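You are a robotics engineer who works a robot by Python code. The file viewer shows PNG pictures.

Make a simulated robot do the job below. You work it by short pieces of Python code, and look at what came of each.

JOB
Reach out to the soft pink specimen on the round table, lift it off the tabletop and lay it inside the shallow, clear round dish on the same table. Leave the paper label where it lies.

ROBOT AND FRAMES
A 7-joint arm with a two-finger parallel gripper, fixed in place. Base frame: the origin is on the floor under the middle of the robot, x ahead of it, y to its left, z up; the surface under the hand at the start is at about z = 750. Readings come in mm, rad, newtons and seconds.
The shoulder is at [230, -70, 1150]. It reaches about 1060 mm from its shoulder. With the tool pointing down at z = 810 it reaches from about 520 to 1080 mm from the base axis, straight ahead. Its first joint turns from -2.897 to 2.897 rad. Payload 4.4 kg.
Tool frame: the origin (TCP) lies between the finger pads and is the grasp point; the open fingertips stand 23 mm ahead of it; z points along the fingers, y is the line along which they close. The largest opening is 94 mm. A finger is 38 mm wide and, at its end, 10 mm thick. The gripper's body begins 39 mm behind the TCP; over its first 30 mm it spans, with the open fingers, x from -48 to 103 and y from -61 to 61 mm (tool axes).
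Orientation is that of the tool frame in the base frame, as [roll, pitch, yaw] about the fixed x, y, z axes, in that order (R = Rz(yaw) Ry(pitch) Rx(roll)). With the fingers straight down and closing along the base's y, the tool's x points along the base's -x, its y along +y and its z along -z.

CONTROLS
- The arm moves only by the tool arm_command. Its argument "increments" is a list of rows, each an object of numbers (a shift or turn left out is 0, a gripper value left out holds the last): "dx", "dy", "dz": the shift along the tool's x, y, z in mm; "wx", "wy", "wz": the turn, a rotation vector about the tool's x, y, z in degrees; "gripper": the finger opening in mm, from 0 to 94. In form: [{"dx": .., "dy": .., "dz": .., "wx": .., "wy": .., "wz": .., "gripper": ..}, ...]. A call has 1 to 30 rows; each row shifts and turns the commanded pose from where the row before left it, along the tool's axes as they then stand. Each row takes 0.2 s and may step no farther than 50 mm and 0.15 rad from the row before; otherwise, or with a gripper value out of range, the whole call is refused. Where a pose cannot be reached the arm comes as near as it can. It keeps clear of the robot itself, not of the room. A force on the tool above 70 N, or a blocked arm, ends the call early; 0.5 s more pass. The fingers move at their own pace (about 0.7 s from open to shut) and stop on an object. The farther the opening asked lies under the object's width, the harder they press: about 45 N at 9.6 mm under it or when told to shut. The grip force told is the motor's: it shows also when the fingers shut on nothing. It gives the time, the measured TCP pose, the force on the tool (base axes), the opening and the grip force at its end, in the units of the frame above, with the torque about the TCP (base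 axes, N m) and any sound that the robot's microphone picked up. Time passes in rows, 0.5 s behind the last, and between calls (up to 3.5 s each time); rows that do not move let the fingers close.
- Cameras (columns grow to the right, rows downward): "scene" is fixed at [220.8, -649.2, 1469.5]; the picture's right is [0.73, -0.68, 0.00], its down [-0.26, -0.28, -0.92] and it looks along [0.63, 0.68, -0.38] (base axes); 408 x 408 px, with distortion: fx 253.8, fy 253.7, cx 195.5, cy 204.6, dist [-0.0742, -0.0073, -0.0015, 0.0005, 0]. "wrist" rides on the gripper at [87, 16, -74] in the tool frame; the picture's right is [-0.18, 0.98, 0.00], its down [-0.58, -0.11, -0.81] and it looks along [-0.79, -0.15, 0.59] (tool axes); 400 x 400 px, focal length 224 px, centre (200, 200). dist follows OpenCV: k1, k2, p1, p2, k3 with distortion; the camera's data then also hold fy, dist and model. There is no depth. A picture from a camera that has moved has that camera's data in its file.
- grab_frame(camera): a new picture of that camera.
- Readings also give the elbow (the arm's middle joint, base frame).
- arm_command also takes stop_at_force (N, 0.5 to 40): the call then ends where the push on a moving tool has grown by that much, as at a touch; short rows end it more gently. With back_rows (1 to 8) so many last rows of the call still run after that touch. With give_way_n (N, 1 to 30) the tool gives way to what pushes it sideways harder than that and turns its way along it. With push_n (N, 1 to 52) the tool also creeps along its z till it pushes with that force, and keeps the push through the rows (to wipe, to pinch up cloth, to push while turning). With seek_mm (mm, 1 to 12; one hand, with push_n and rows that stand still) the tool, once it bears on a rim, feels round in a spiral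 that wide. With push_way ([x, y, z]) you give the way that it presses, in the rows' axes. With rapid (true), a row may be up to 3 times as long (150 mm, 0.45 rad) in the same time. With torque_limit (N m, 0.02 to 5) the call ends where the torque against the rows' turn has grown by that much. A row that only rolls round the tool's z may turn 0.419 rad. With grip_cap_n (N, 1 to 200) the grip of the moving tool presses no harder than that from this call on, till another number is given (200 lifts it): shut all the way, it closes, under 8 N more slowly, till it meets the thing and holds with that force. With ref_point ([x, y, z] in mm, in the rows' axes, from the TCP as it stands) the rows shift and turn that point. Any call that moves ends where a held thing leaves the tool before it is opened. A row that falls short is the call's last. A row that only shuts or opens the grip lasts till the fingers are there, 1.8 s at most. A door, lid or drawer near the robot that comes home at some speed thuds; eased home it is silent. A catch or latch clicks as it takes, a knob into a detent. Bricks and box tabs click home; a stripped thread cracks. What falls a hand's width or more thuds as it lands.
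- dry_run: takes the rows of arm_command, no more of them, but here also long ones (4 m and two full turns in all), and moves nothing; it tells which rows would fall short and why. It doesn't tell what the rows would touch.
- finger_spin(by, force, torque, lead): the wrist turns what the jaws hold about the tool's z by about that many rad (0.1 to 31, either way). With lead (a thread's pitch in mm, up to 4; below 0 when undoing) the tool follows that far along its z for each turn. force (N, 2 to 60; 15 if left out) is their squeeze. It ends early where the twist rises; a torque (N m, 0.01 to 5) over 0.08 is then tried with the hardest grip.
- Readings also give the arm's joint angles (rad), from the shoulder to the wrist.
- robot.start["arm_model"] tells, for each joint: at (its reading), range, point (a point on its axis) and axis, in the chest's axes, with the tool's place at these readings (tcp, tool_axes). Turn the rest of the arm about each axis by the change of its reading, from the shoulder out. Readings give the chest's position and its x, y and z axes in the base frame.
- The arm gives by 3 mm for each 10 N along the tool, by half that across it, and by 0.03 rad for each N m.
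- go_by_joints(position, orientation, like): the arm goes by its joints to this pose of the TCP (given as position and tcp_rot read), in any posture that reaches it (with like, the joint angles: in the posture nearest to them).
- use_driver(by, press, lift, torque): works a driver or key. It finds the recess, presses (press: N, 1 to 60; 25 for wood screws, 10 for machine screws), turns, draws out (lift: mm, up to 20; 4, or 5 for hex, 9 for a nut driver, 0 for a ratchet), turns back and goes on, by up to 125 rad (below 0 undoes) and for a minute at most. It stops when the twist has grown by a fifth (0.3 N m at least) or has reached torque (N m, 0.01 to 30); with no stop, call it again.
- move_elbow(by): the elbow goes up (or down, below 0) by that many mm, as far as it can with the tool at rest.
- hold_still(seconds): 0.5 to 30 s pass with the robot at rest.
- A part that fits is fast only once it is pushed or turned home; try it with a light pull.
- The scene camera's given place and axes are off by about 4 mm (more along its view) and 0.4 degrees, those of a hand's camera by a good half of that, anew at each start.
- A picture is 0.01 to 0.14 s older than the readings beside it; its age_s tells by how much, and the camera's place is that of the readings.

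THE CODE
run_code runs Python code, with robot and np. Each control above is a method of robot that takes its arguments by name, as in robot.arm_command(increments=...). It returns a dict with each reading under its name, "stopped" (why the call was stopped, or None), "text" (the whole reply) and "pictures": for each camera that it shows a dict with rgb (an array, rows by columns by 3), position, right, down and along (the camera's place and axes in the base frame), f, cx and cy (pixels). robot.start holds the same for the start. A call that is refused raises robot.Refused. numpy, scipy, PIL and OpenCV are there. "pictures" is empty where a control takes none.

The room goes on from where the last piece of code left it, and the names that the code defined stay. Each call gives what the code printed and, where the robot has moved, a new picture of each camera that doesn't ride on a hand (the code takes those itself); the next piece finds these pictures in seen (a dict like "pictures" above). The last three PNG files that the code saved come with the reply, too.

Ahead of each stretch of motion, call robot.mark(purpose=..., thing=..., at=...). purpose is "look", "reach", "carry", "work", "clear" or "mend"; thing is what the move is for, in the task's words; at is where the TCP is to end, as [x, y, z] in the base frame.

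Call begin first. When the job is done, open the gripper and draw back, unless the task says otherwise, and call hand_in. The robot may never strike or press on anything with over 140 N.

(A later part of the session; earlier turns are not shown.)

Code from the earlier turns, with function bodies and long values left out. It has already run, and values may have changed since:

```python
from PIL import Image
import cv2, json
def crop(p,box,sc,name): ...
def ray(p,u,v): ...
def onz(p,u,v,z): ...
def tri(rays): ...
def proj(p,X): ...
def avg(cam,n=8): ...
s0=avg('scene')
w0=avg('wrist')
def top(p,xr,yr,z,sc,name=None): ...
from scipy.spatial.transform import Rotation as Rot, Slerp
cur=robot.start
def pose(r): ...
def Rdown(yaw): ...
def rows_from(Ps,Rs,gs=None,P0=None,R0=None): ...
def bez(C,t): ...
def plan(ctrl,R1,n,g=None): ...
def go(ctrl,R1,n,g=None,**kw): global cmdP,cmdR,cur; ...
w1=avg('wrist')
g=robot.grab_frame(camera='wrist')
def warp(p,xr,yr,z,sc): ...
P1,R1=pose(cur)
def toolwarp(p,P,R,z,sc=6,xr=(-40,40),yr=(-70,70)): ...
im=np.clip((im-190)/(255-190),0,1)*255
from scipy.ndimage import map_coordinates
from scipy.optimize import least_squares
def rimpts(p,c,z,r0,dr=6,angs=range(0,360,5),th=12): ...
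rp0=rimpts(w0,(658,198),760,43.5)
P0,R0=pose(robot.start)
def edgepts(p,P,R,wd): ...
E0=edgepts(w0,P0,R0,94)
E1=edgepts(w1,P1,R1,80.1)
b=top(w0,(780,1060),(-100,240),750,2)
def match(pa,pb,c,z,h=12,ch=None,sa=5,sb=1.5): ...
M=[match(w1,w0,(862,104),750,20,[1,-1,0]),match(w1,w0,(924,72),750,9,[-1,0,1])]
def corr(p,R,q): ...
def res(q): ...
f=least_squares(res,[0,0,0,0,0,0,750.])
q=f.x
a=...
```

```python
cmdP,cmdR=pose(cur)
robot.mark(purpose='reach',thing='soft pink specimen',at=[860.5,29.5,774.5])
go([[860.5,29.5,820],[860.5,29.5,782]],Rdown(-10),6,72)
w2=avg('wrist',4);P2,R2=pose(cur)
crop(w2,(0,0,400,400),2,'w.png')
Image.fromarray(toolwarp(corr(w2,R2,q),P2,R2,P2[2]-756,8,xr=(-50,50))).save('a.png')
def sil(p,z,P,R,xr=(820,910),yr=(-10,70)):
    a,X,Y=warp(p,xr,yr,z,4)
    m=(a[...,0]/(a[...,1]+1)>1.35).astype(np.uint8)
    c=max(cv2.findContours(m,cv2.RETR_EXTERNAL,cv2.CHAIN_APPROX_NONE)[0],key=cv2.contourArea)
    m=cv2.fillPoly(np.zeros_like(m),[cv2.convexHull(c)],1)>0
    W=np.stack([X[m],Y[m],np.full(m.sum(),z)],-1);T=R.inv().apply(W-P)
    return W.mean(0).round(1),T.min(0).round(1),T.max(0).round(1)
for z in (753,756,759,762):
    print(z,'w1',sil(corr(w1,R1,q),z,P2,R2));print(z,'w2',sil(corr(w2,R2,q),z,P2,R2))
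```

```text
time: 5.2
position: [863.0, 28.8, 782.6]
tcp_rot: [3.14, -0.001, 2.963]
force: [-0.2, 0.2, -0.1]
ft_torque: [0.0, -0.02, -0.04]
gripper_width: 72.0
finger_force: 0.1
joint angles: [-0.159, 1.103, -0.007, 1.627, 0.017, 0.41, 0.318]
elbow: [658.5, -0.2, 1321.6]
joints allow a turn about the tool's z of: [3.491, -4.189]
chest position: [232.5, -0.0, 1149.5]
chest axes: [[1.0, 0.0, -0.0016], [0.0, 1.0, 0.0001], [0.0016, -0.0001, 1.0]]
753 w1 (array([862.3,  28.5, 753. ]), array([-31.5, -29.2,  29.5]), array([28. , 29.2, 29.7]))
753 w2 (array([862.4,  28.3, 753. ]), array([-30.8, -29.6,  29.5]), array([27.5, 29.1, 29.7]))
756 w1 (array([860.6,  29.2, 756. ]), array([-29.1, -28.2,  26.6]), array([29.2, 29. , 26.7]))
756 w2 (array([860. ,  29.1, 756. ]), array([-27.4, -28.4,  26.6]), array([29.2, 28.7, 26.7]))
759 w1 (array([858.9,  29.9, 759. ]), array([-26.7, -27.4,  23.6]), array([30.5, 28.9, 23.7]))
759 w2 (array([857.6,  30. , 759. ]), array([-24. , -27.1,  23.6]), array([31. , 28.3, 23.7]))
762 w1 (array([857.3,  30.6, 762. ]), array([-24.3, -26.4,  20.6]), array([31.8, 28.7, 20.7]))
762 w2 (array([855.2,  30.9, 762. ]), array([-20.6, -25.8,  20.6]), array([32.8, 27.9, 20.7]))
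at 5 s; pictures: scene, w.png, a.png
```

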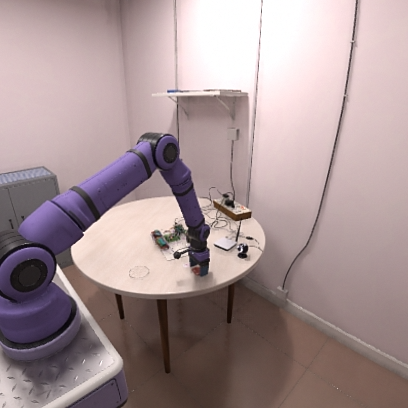

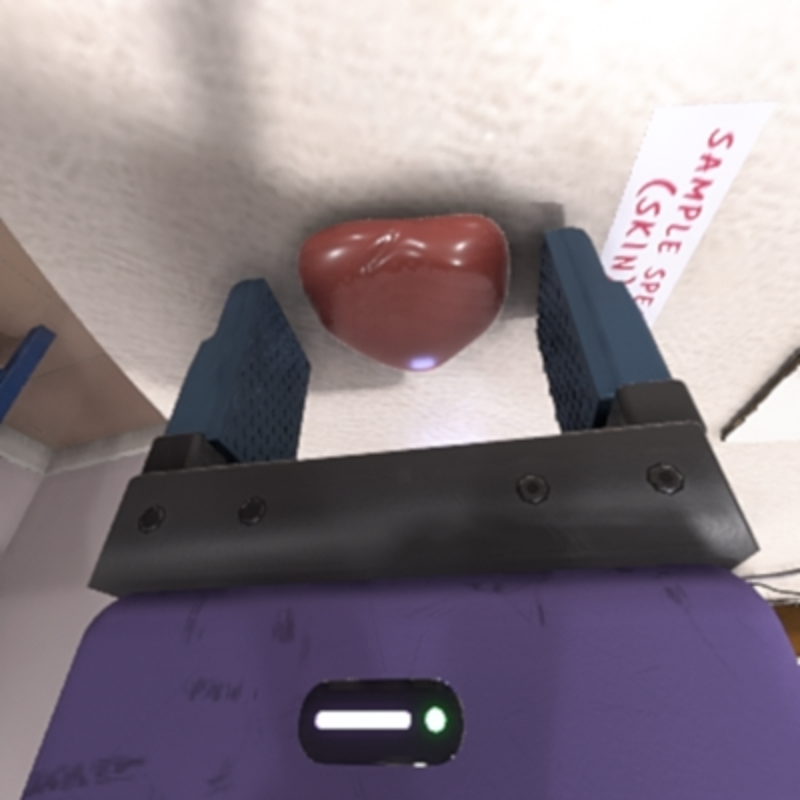

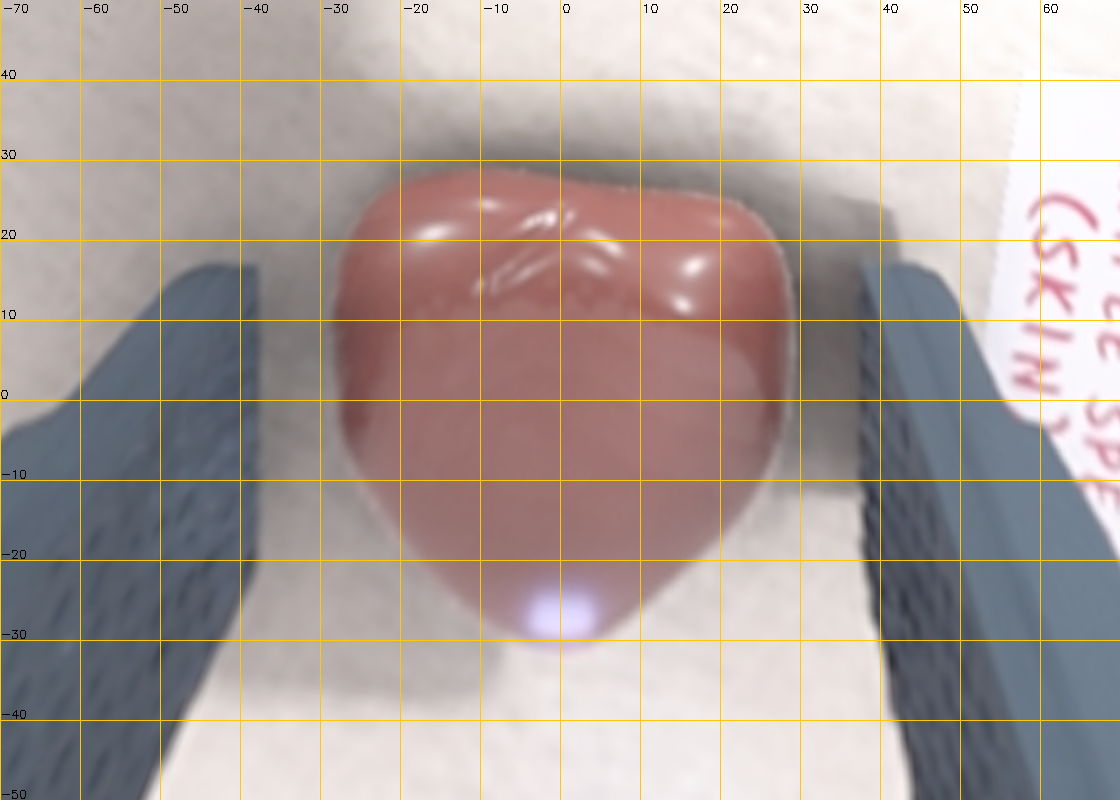

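```python
for z in (746,748,750,752,754):
    print(z,end=' ');match(corr(w2,R2,q),corr(w1,R1,q),(858,103),z,16,[1,-1,0],3,2)
```

```text
746 (858, 103) 0.99 [-0.75 -0.75]
748 (858, 103) 0.99 [-0.25 -0.25]
750 (858, 103) 0.99 [0. 0.]
752 (858, 103) 0.99 [0.5 0.5]
754 (858, 103) 0.99 [1.   0.75]
at 5 s; pictures: none, as the robot has not moved
```

```python
cmdP=np.array([863.8,28.7,781.]);cmdR=Rdown(-10.2)
robot.mark(purpose='reach',thing='soft pink specimen',at=[861.5,29.1,775.3])
rows,P,R=plan([[861.5,29.1,775.2]],cmdR,2)
rows+=[dict(gripper=0)]
cur=robot.arm_command(increments=rows,grip_cap_n=4);cmdP=P
print(cur['text'])
w3=avg('wrist',4);P3,R3=pose(cur)
crop(w3,(0,0,400,400),2,'w.png')
Image.fromarray(toolwarp(corr(w3,R3,q),P3,R3,P3[2]-758,8,xr=(-50,50))).save('a.png')
```

```text
time: 7.7
position: [861.9, 28.4, 777.7]
tcp_rot: [3.139, 0.002, 2.963]
force: [-0.5, 0.2, 0.5]
ft_torque: [0.0, 0.01, 0.02]
gripper_width: 50.4
finger_force: 3.4
joint angles: [-0.162, 1.11, -0.007, 1.632, 0.019, 0.396, 0.319]
elbow: [659.3, -0.0, 1323.3]
joints allow a turn about the tool's z of: [3.491, -4.189]
chest position: [232.4, 0.1, 1149.5]
chest axes: [[1.0, -0.0001, -0.0016], [0.0001, 1.0, 0.0], [0.0016, 0.0, 1.0]]
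at 8 s; pictures: scene, w.png, a.png
```

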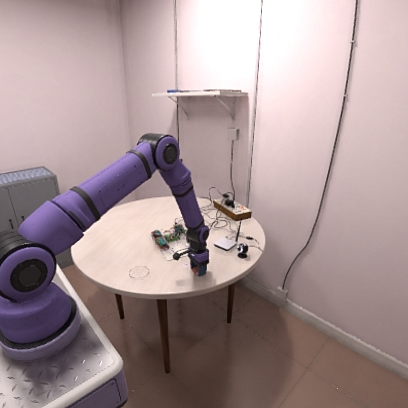

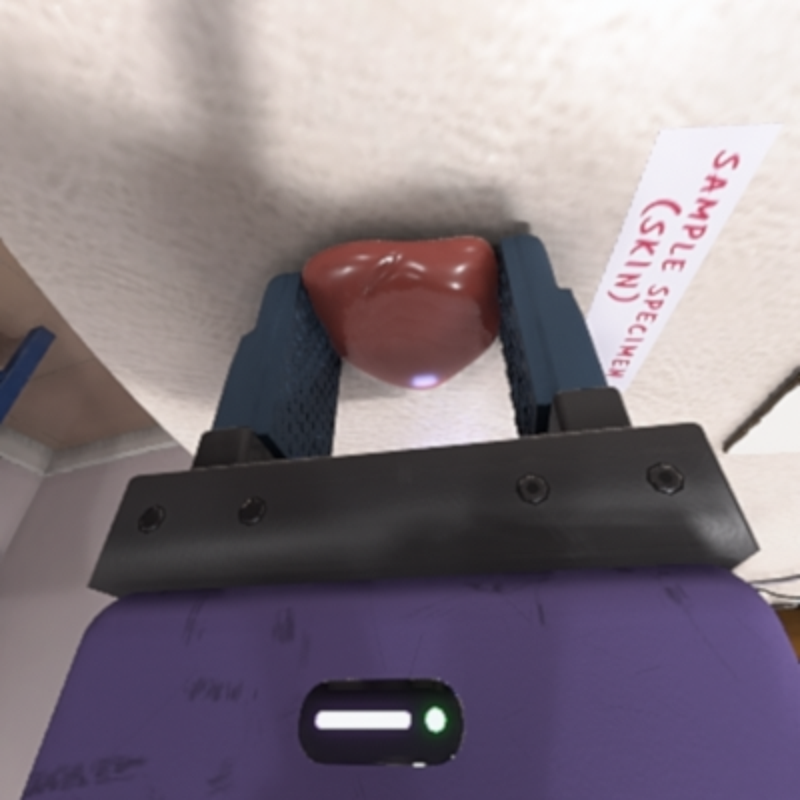

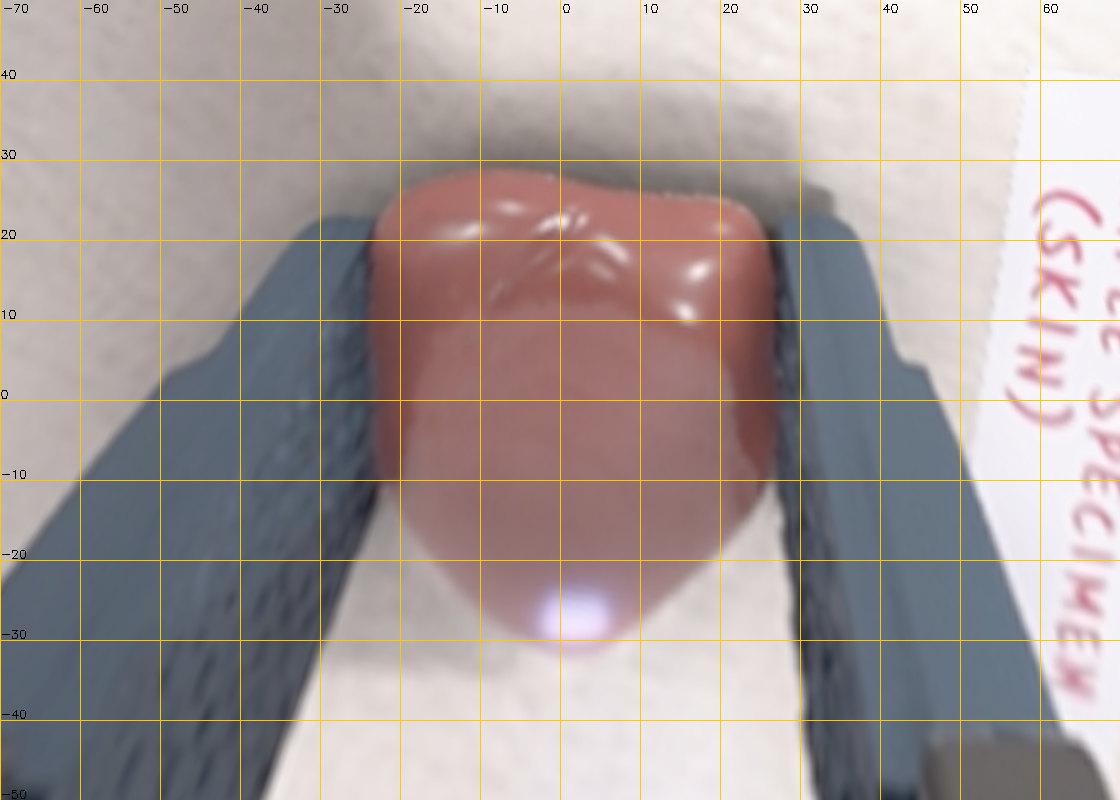

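```python
def circ(p,uv,z):
    Q=np.array([onz(p,u,v,z)[:2] for u,v in uv])
    f=least_squares(lambda q:np.linalg.norm(Q-q[:2],axis=1)-q[2],[658,198,43],loss='soft_l1',f_scale=.5);return f.x,f.fun.std()
c0,_=circ(corr(w0,R0,q),rp0,763);print(c0)
robot.mark(purpose='carry',thing='soft pink specimen',at=[float(c0[0]),float(c0[1]),781])
go([[862,29,850],[790,86,850],[c0[0],c0[1],850],[c0[0],c0[1],808]],cmdR,18)
w4=avg('wrist',3);P4,R4=pose(cur)
crop(w4,(0,0,400,400),2,'w.png')
Image.fromarray(toolwarp(corr(w4,R4,q),P4,R4,P4[2]-763,8,xr=(-60,60))).save('a.png')
```

```text
[654.69956151 194.65040455  42.95032455]
time: 11.7
position: [653.1, 195.2, 807.0]
tcp_rot: [3.139, 0.001, 2.963]
force: [0.4, -0.2, 0.1]
ft_torque: [0.01, 0.02, 0.02]
gripper_width: 46.8
finger_force: 2.7
joint angles: [-0.581, 0.942, -0.024, 2.066, 0.154, 0.131, 0.592]
elbow: [569.3, 151.6, 1388.7]
joints allow a turn about the tool's z of: [3.491, -4.887]
chest position: [232.2, 0.5, 1149.6]
chest axes: [[1.0, 0.0, -0.0014], [0.0, 1.0, -0.0003], [0.0014, 0.0003, 1.0]]
at 12 s; pictures: scene, w.png, a.png
```

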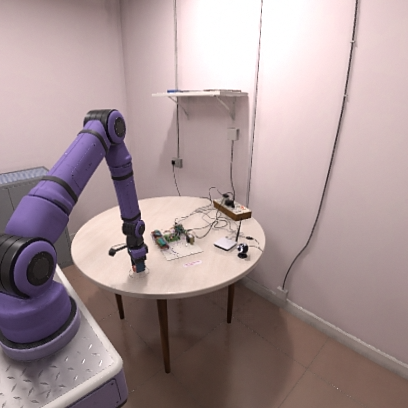

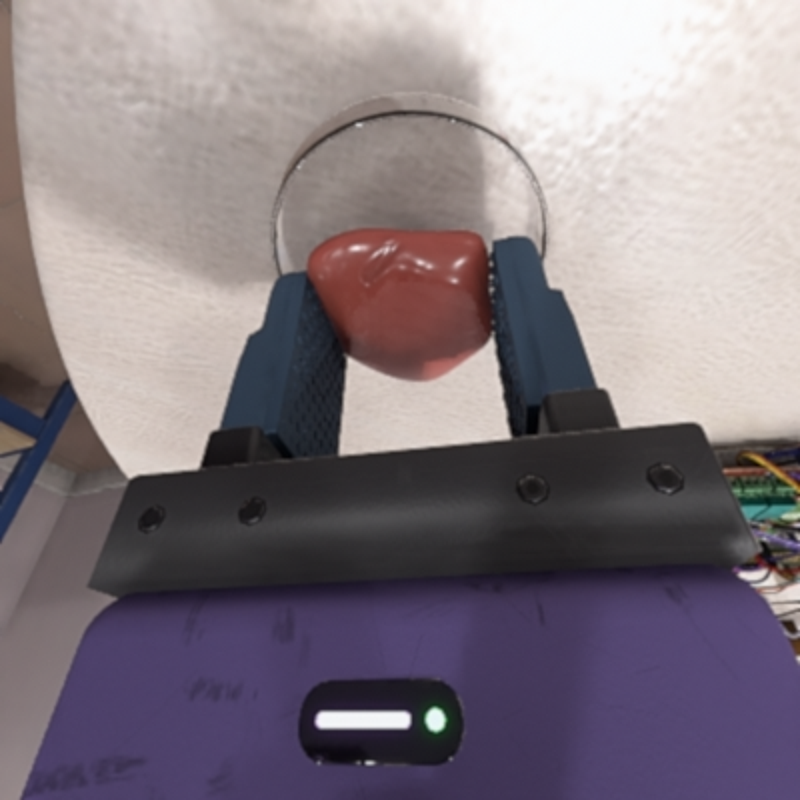

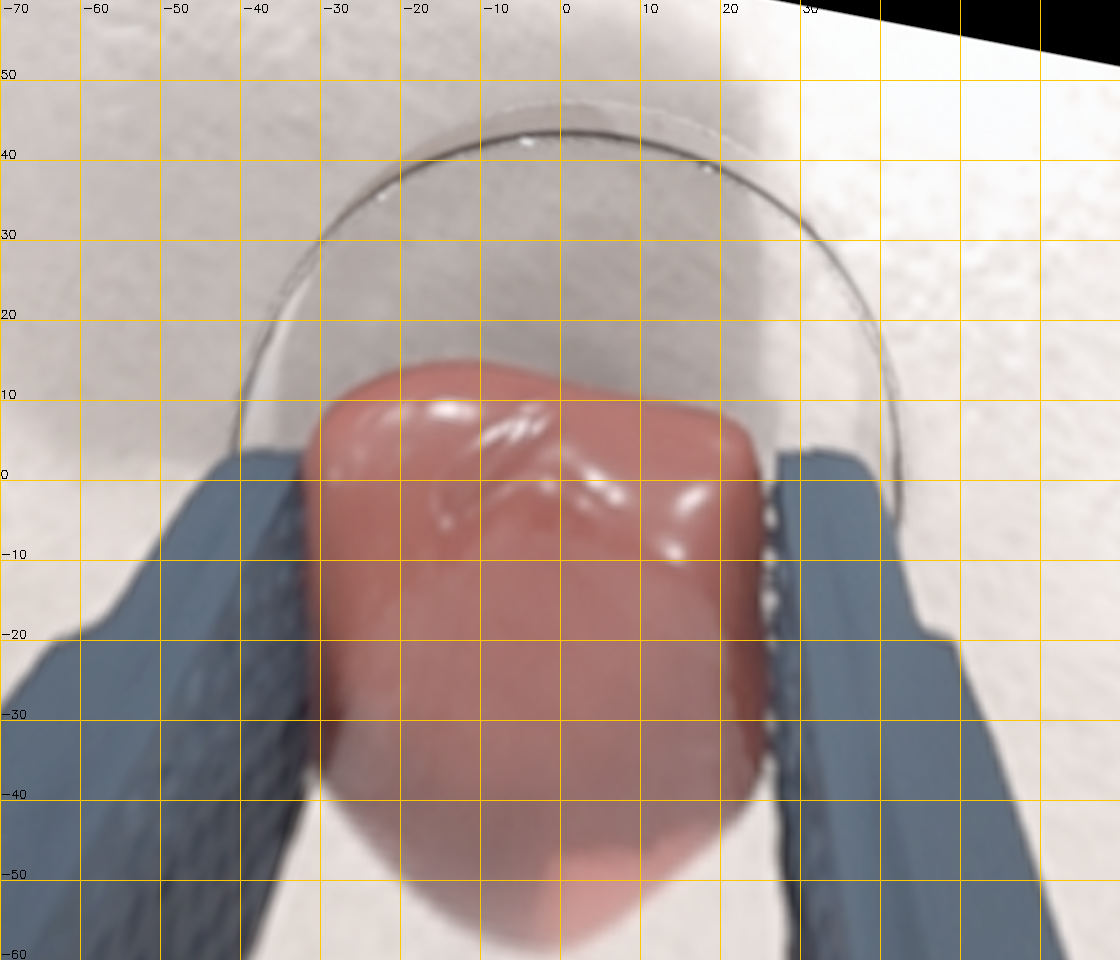

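```python
p4=corr(w4,R4,q)
rp4=rimpts(p4,(651.7,196),763,41.7,dr=2.5,angs=range(90,250,4),th=10)
for z in (757,760,763,766): print(z,circ(p4,rp4,z),circ(corr(w0,R0,q),rp0,z))
c4,_=circ(p4,rp4,760.5)
d=np.clip(c4[:2]-P4[:2],-2,2);print(d)
robot.mark(purpose='carry',thing='soft pink specimen',at=[float(P4[0]+d[0]),float(P4[1]+d[1]),783.5])
go([[cmdP[0]+d[0],cmdP[1]+d[1],783.5]],cmdR,5)
w5=avg('wrist',3);P5,R5=pose(cur)
crop(w5,(0,0,400,400),2,'w.png')
Image.fromarray(toolwarp(corr(w5,R5,q),P5,R5,P5[2]-760.5,8,xr=(-60,60))).save('a.png')
crop(avg('scene',3),(105,235,175,295),12,'s.png')
```

```text
757 (array([655.28183712, 195.33082603,  43.45935152]), np.float64(0.30309402044821476)) (array([657.10049682, 194.9761092 ,  43.75891071]), np.float64(0.46167480658270016))
760 (array([653.21934361, 196.05277743,  42.41303417]), np.float64(0.29578997055224915)) (array([655.90002926, 194.81325514,  43.35461506]), np.float64(0.457398080676987))
763 (array([651.15694446, 196.77471318,  41.36679134]), np.float64(0.28848740794021377)) (array([654.69956151, 194.65040455,  42.95032455]), np.float64(0.4531216321246493))
766 (array([649.09463997, 197.49663295,  40.320623  ]), np.float64(0.2811862744800438)) (array([653.49909381, 194.48755633,  42.54603926]), np.float64(0.4488454111161307))
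[-0.22439623  0.97310118]
time: 13.5
position: [653.5, 195.3, 786.6]
tcp_rot: [3.135, 0.002, 2.963]
force: [0.1, 0.3, 4.3]
ft_torque: [0.14, 0.04, -0.02]
gripper_width: 43.2
finger_force: 5.5
joint angles: [-0.572, 0.988, -0.014, 2.047, 0.155, 0.099, 0.588]
elbow: [577.1, 150.4, 1372.5]
joints allow a turn about the tool's z of: [3.491, -4.887]
chest position: [232.1, 0.5, 1149.6]
chest axes: [[1.0, 0.0001, -0.0013], [-0.0001, 1.0, -0.0003], [0.0013, 0.0003, 1.0]]
at 14 s; pictures: scene, w.png, a.png, s.png
```

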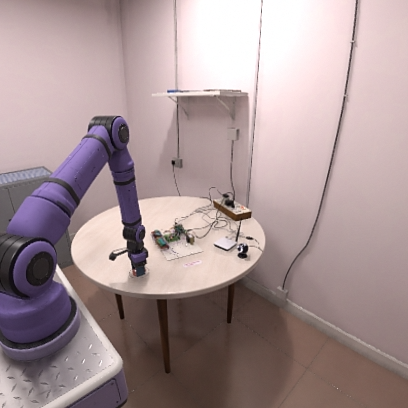

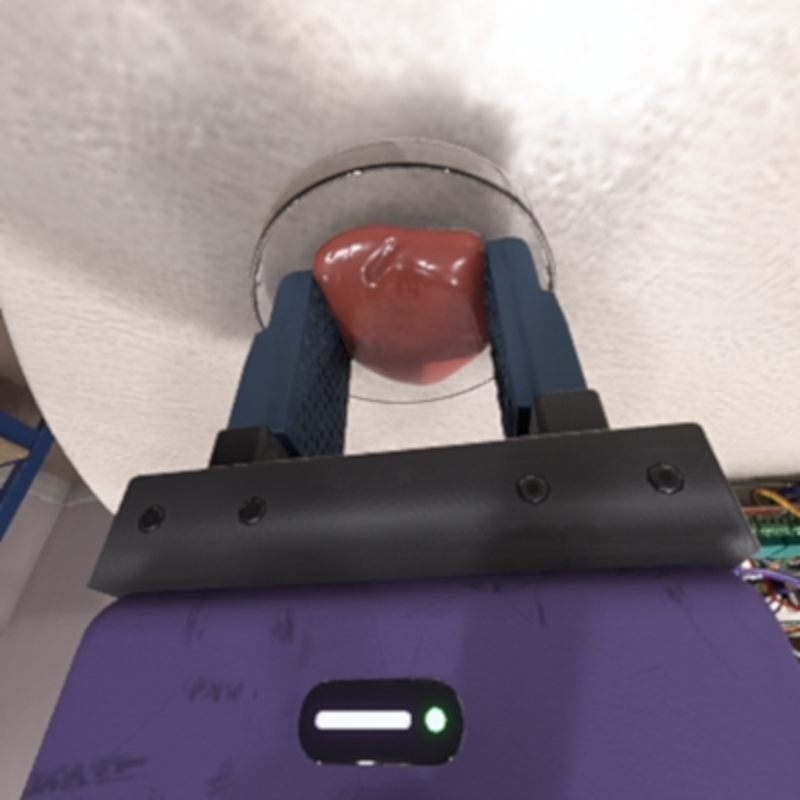

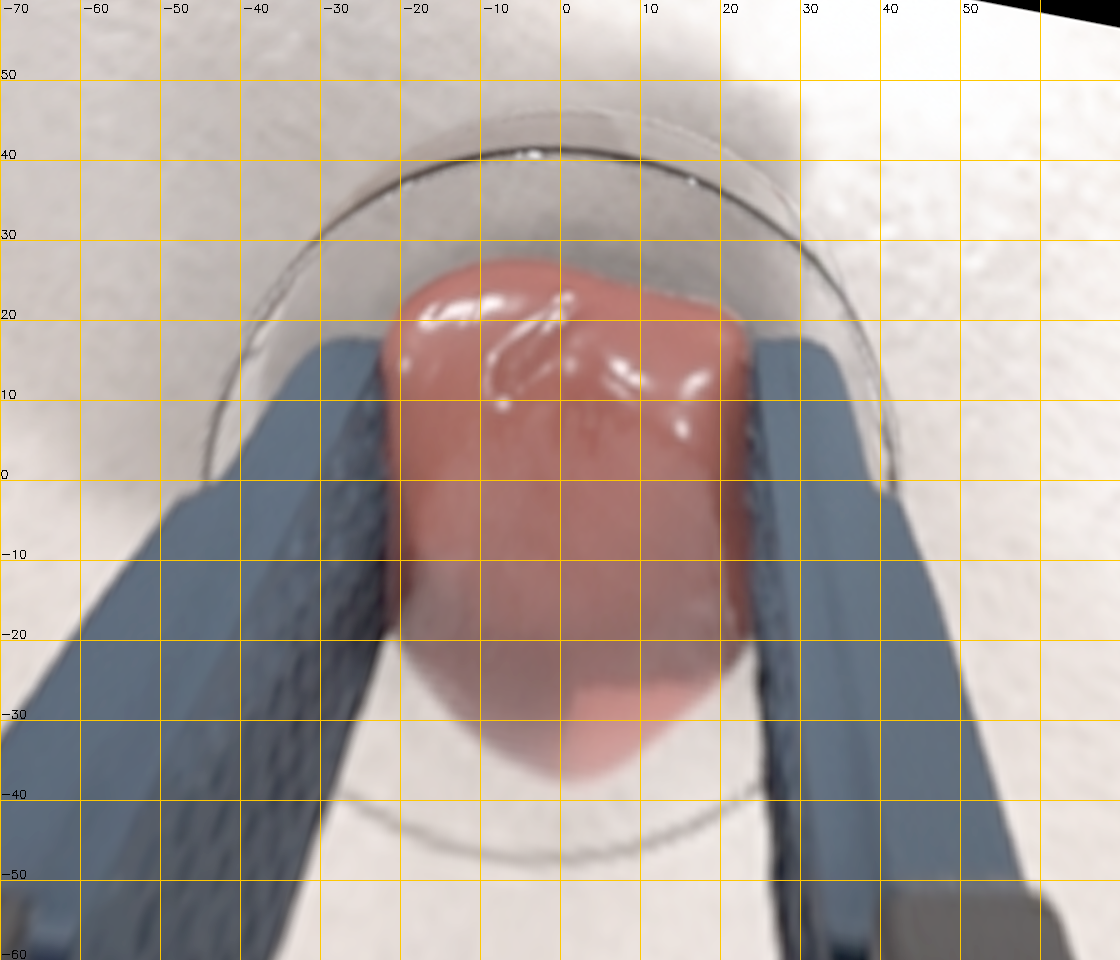

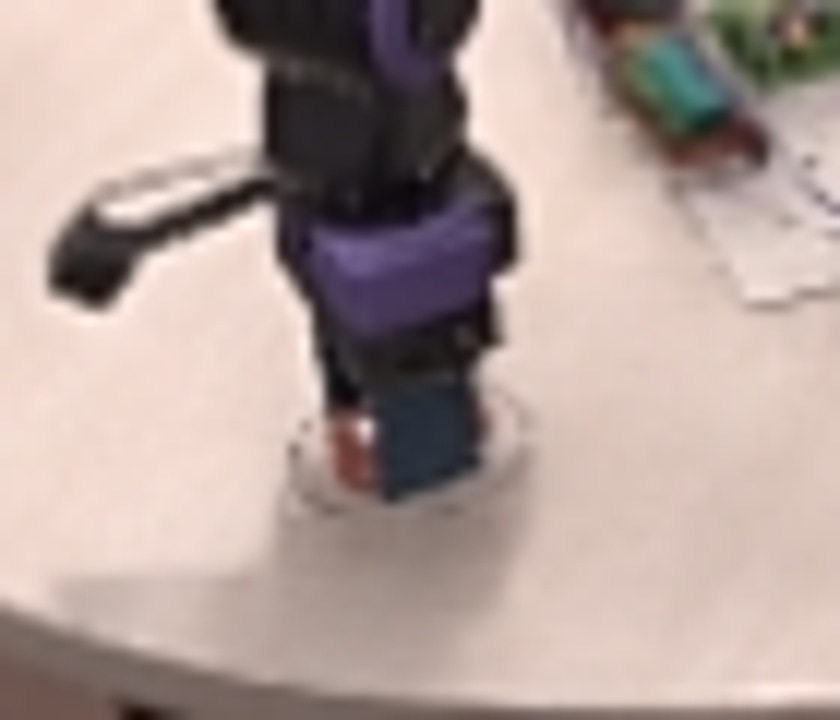

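```python
robot.mark(purpose='clear',thing='soft pink specimen',at=[653.5,195.3,789])
rows=[dict(dz=-4.5),dict(dz=-0.5,gripper=48),dict(gripper=55),dict(gripper=68)]
cur=robot.arm_command(increments=rows);cmdP=cmdP+[0,0,5.]
print(cur['text'])
w6=avg('wrist',3);P6,R6=pose(cur)
crop(w6,(0,0,400,400),2,'w.png')
Image.fromarray(toolwarp(corr(w6,R6,q),P6,R6,P6[2]-760.5,8,xr=(-60,60))).save('a.png')
```

```text
time: 14.6
position: [652.8, 194.9, 790.5]
tcp_rot: [3.135, -0.001, 2.964]
force: [-0.8, 0.2, -0.4]
mean force: [-0.3, -0.34, -0.21]
ft_torque: [-0.02, 0.02, 0.0]
gripper_width: 68.1
finger_force: 0.1
joint angles: [-0.572, 0.979, -0.016, 2.053, 0.155, 0.105, 0.586]
elbow: [574.2, 148.0, 1376.7]
joints allow a turn about the tool's z of: [3.491, -4.887]
chest position: [232.2, 0.5, 1149.6]
chest axes: [[1.0, 0.0, -0.0014], [0.0, 1.0, -0.0003], [0.0014, 0.0003, 1.0]]
at 15 s; pictures: scene, w.png, a.png
```

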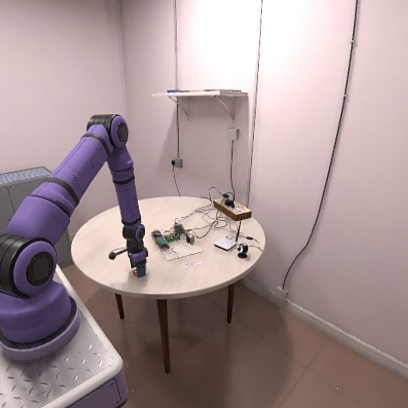

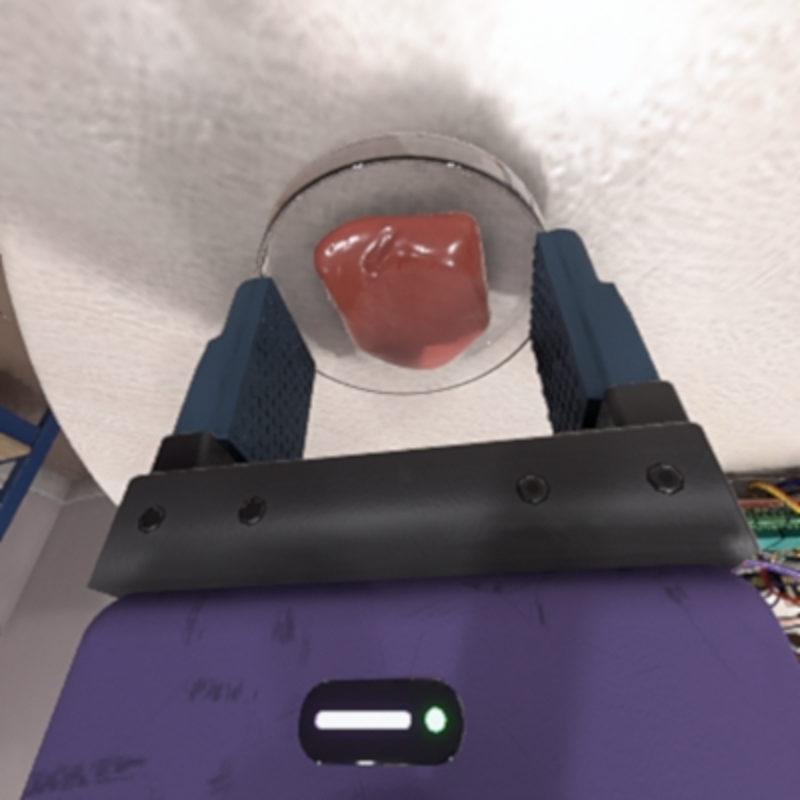

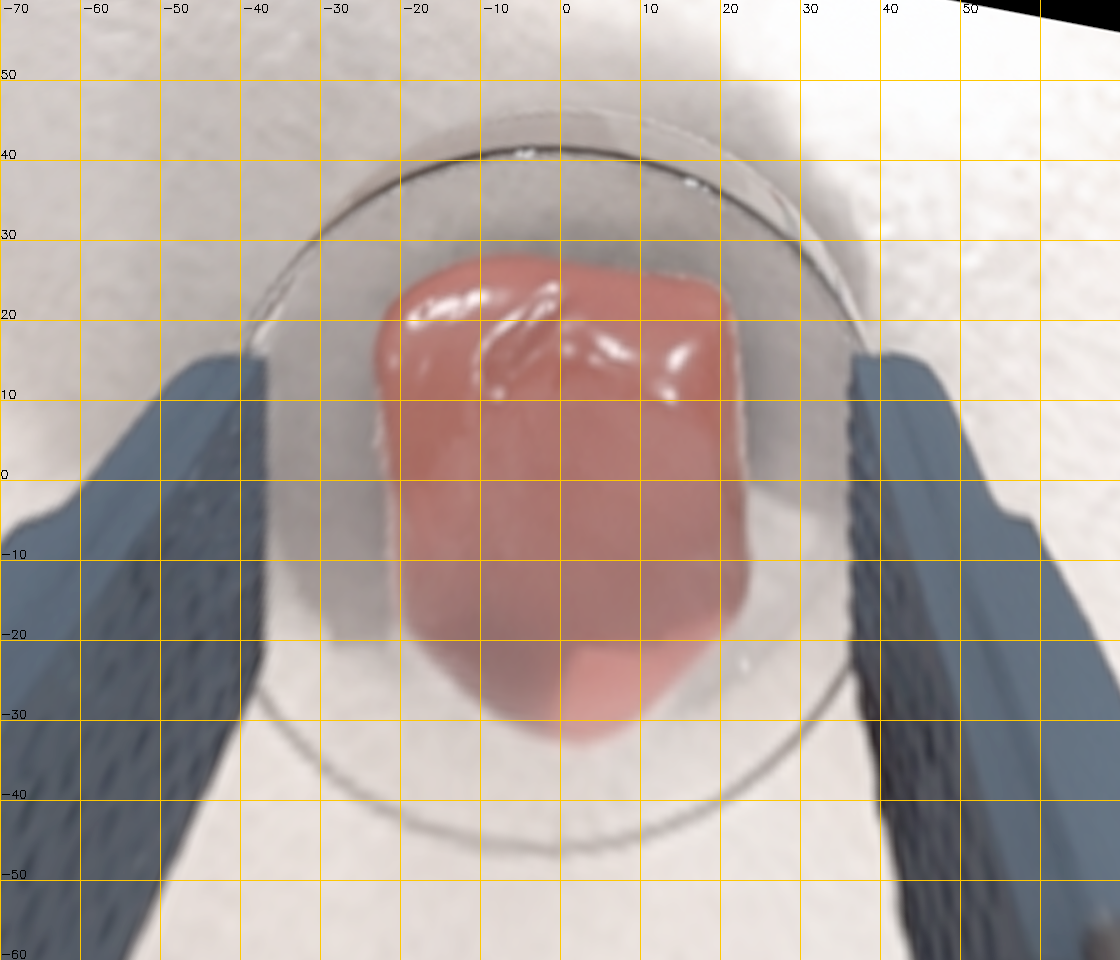

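```python
robot.mark(purpose='clear',thing='soft pink specimen',at=[645,192,930])
go([[cmdP[0],cmdP[1],870],[645,192,930]],cmdR,7,94)
w7=avg('wrist',4);P7,R7=pose(cur);s7=avg('scene',6)
crop(w7,(0,0,400,400),2,'w.png')
a=top(corr(w7,R7,q),(580,960),(-30,270),750,2);b=top(corr(w0,R0,q),(580,960),(-30,270),750,2)
Image.fromarray(np.hstack([a,b])).save('a.png')
crop(np.vstack([s0['rgb'][190:300,100:280],s7['rgb'][190:300,100:280]]),(0,0,180,220),5,'s.png')
```

```text
time: 16.5
position: [643.3, 193.2, 931.9]
tcp_rot: [3.135, -0.001, 2.964]
force: [-0.5, -0.2, -0.2]
ft_torque: [-0.03, -0.02, 0.03]
gripper_width: 94.1
finger_force: 0.0
joint angles: [-0.62, 0.668, -0.066, 2.164, 0.15, 0.309, 0.602]
elbow: [495.1, 114.4, 1490.7]
joints allow a turn about the tool's z of: [3.316, -4.887]
chest position: [232.1, 0.4, 1149.6]
chest axes: [[1.0, 0.0, -0.0013], [0.0, 1.0, -0.0003], [0.0013, 0.0003, 1.0]]
at 16 s; pictures: scene, w.png, a.png, s.png
```

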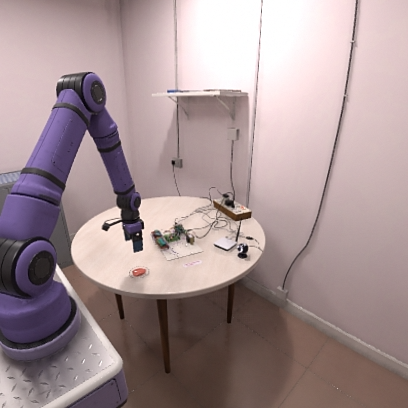

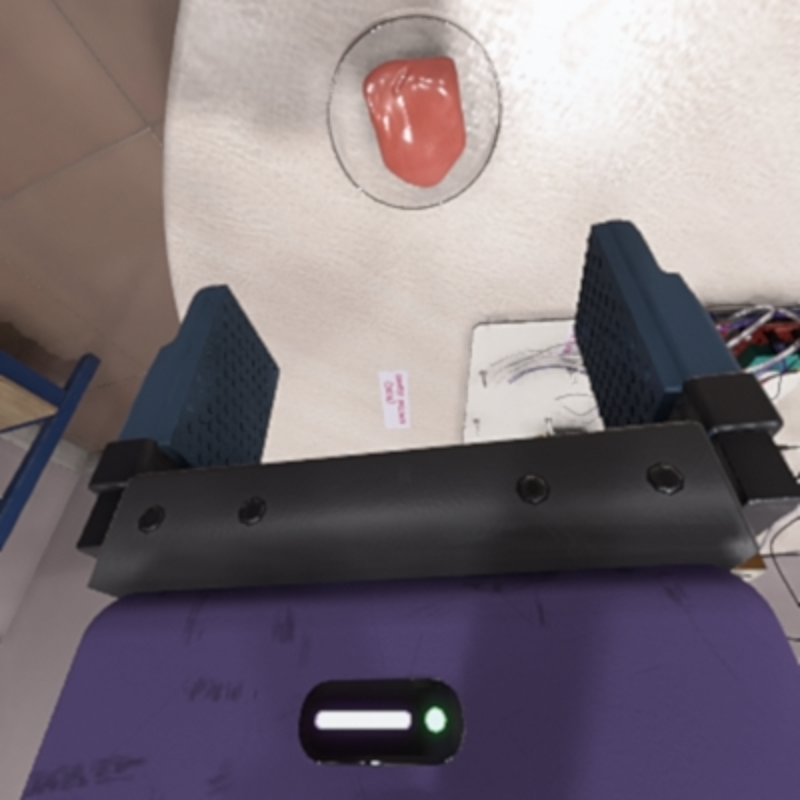

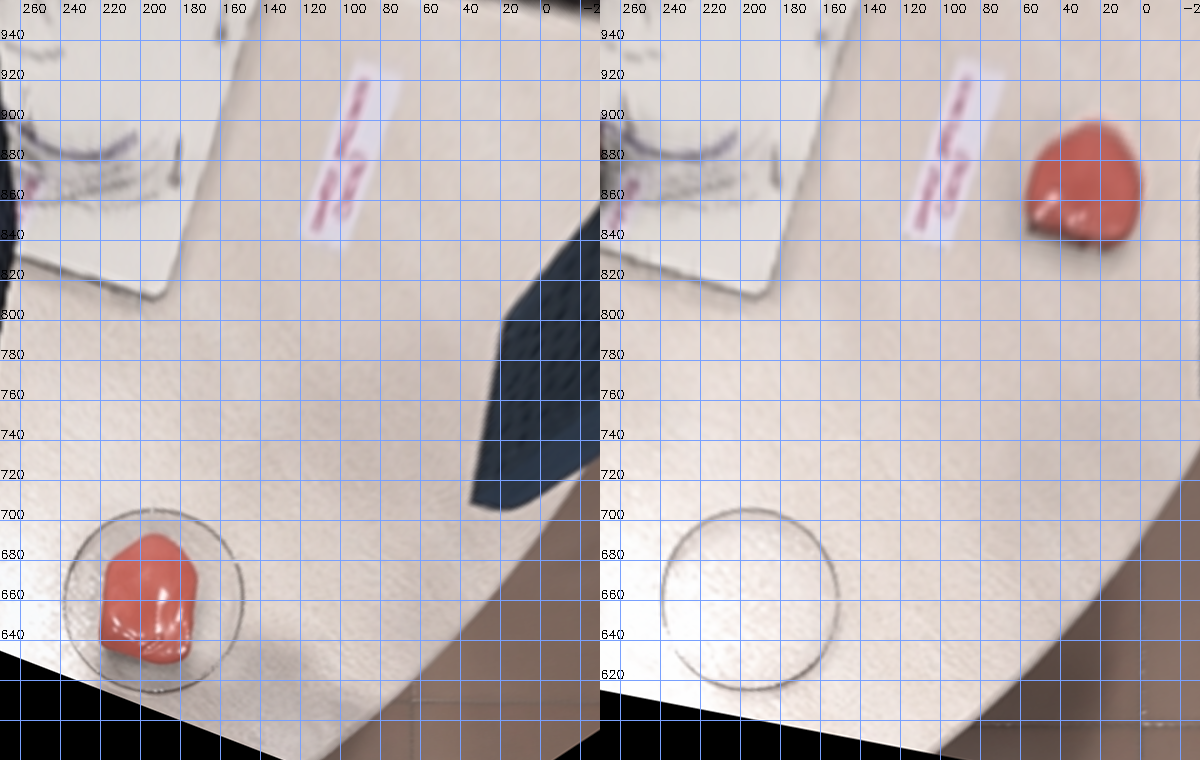

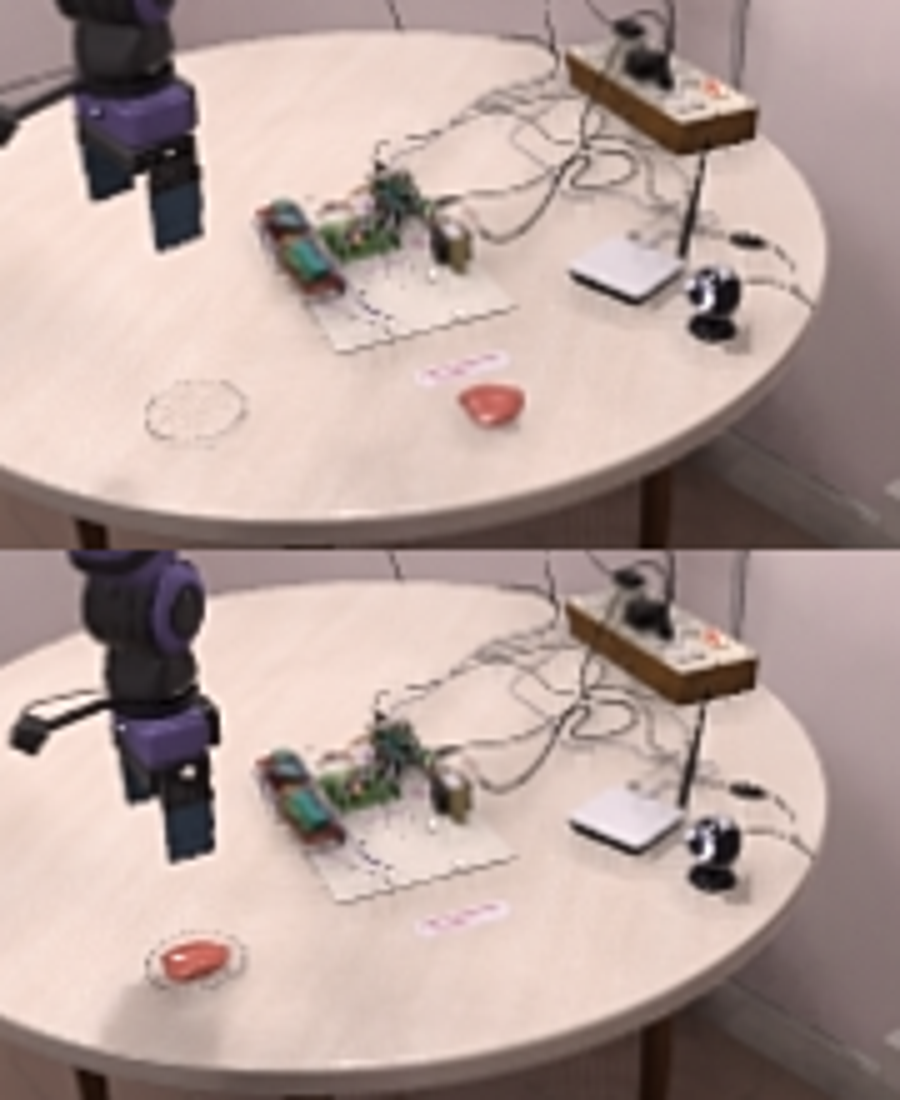

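Request:
hand_in()

```text
Handed in.
```

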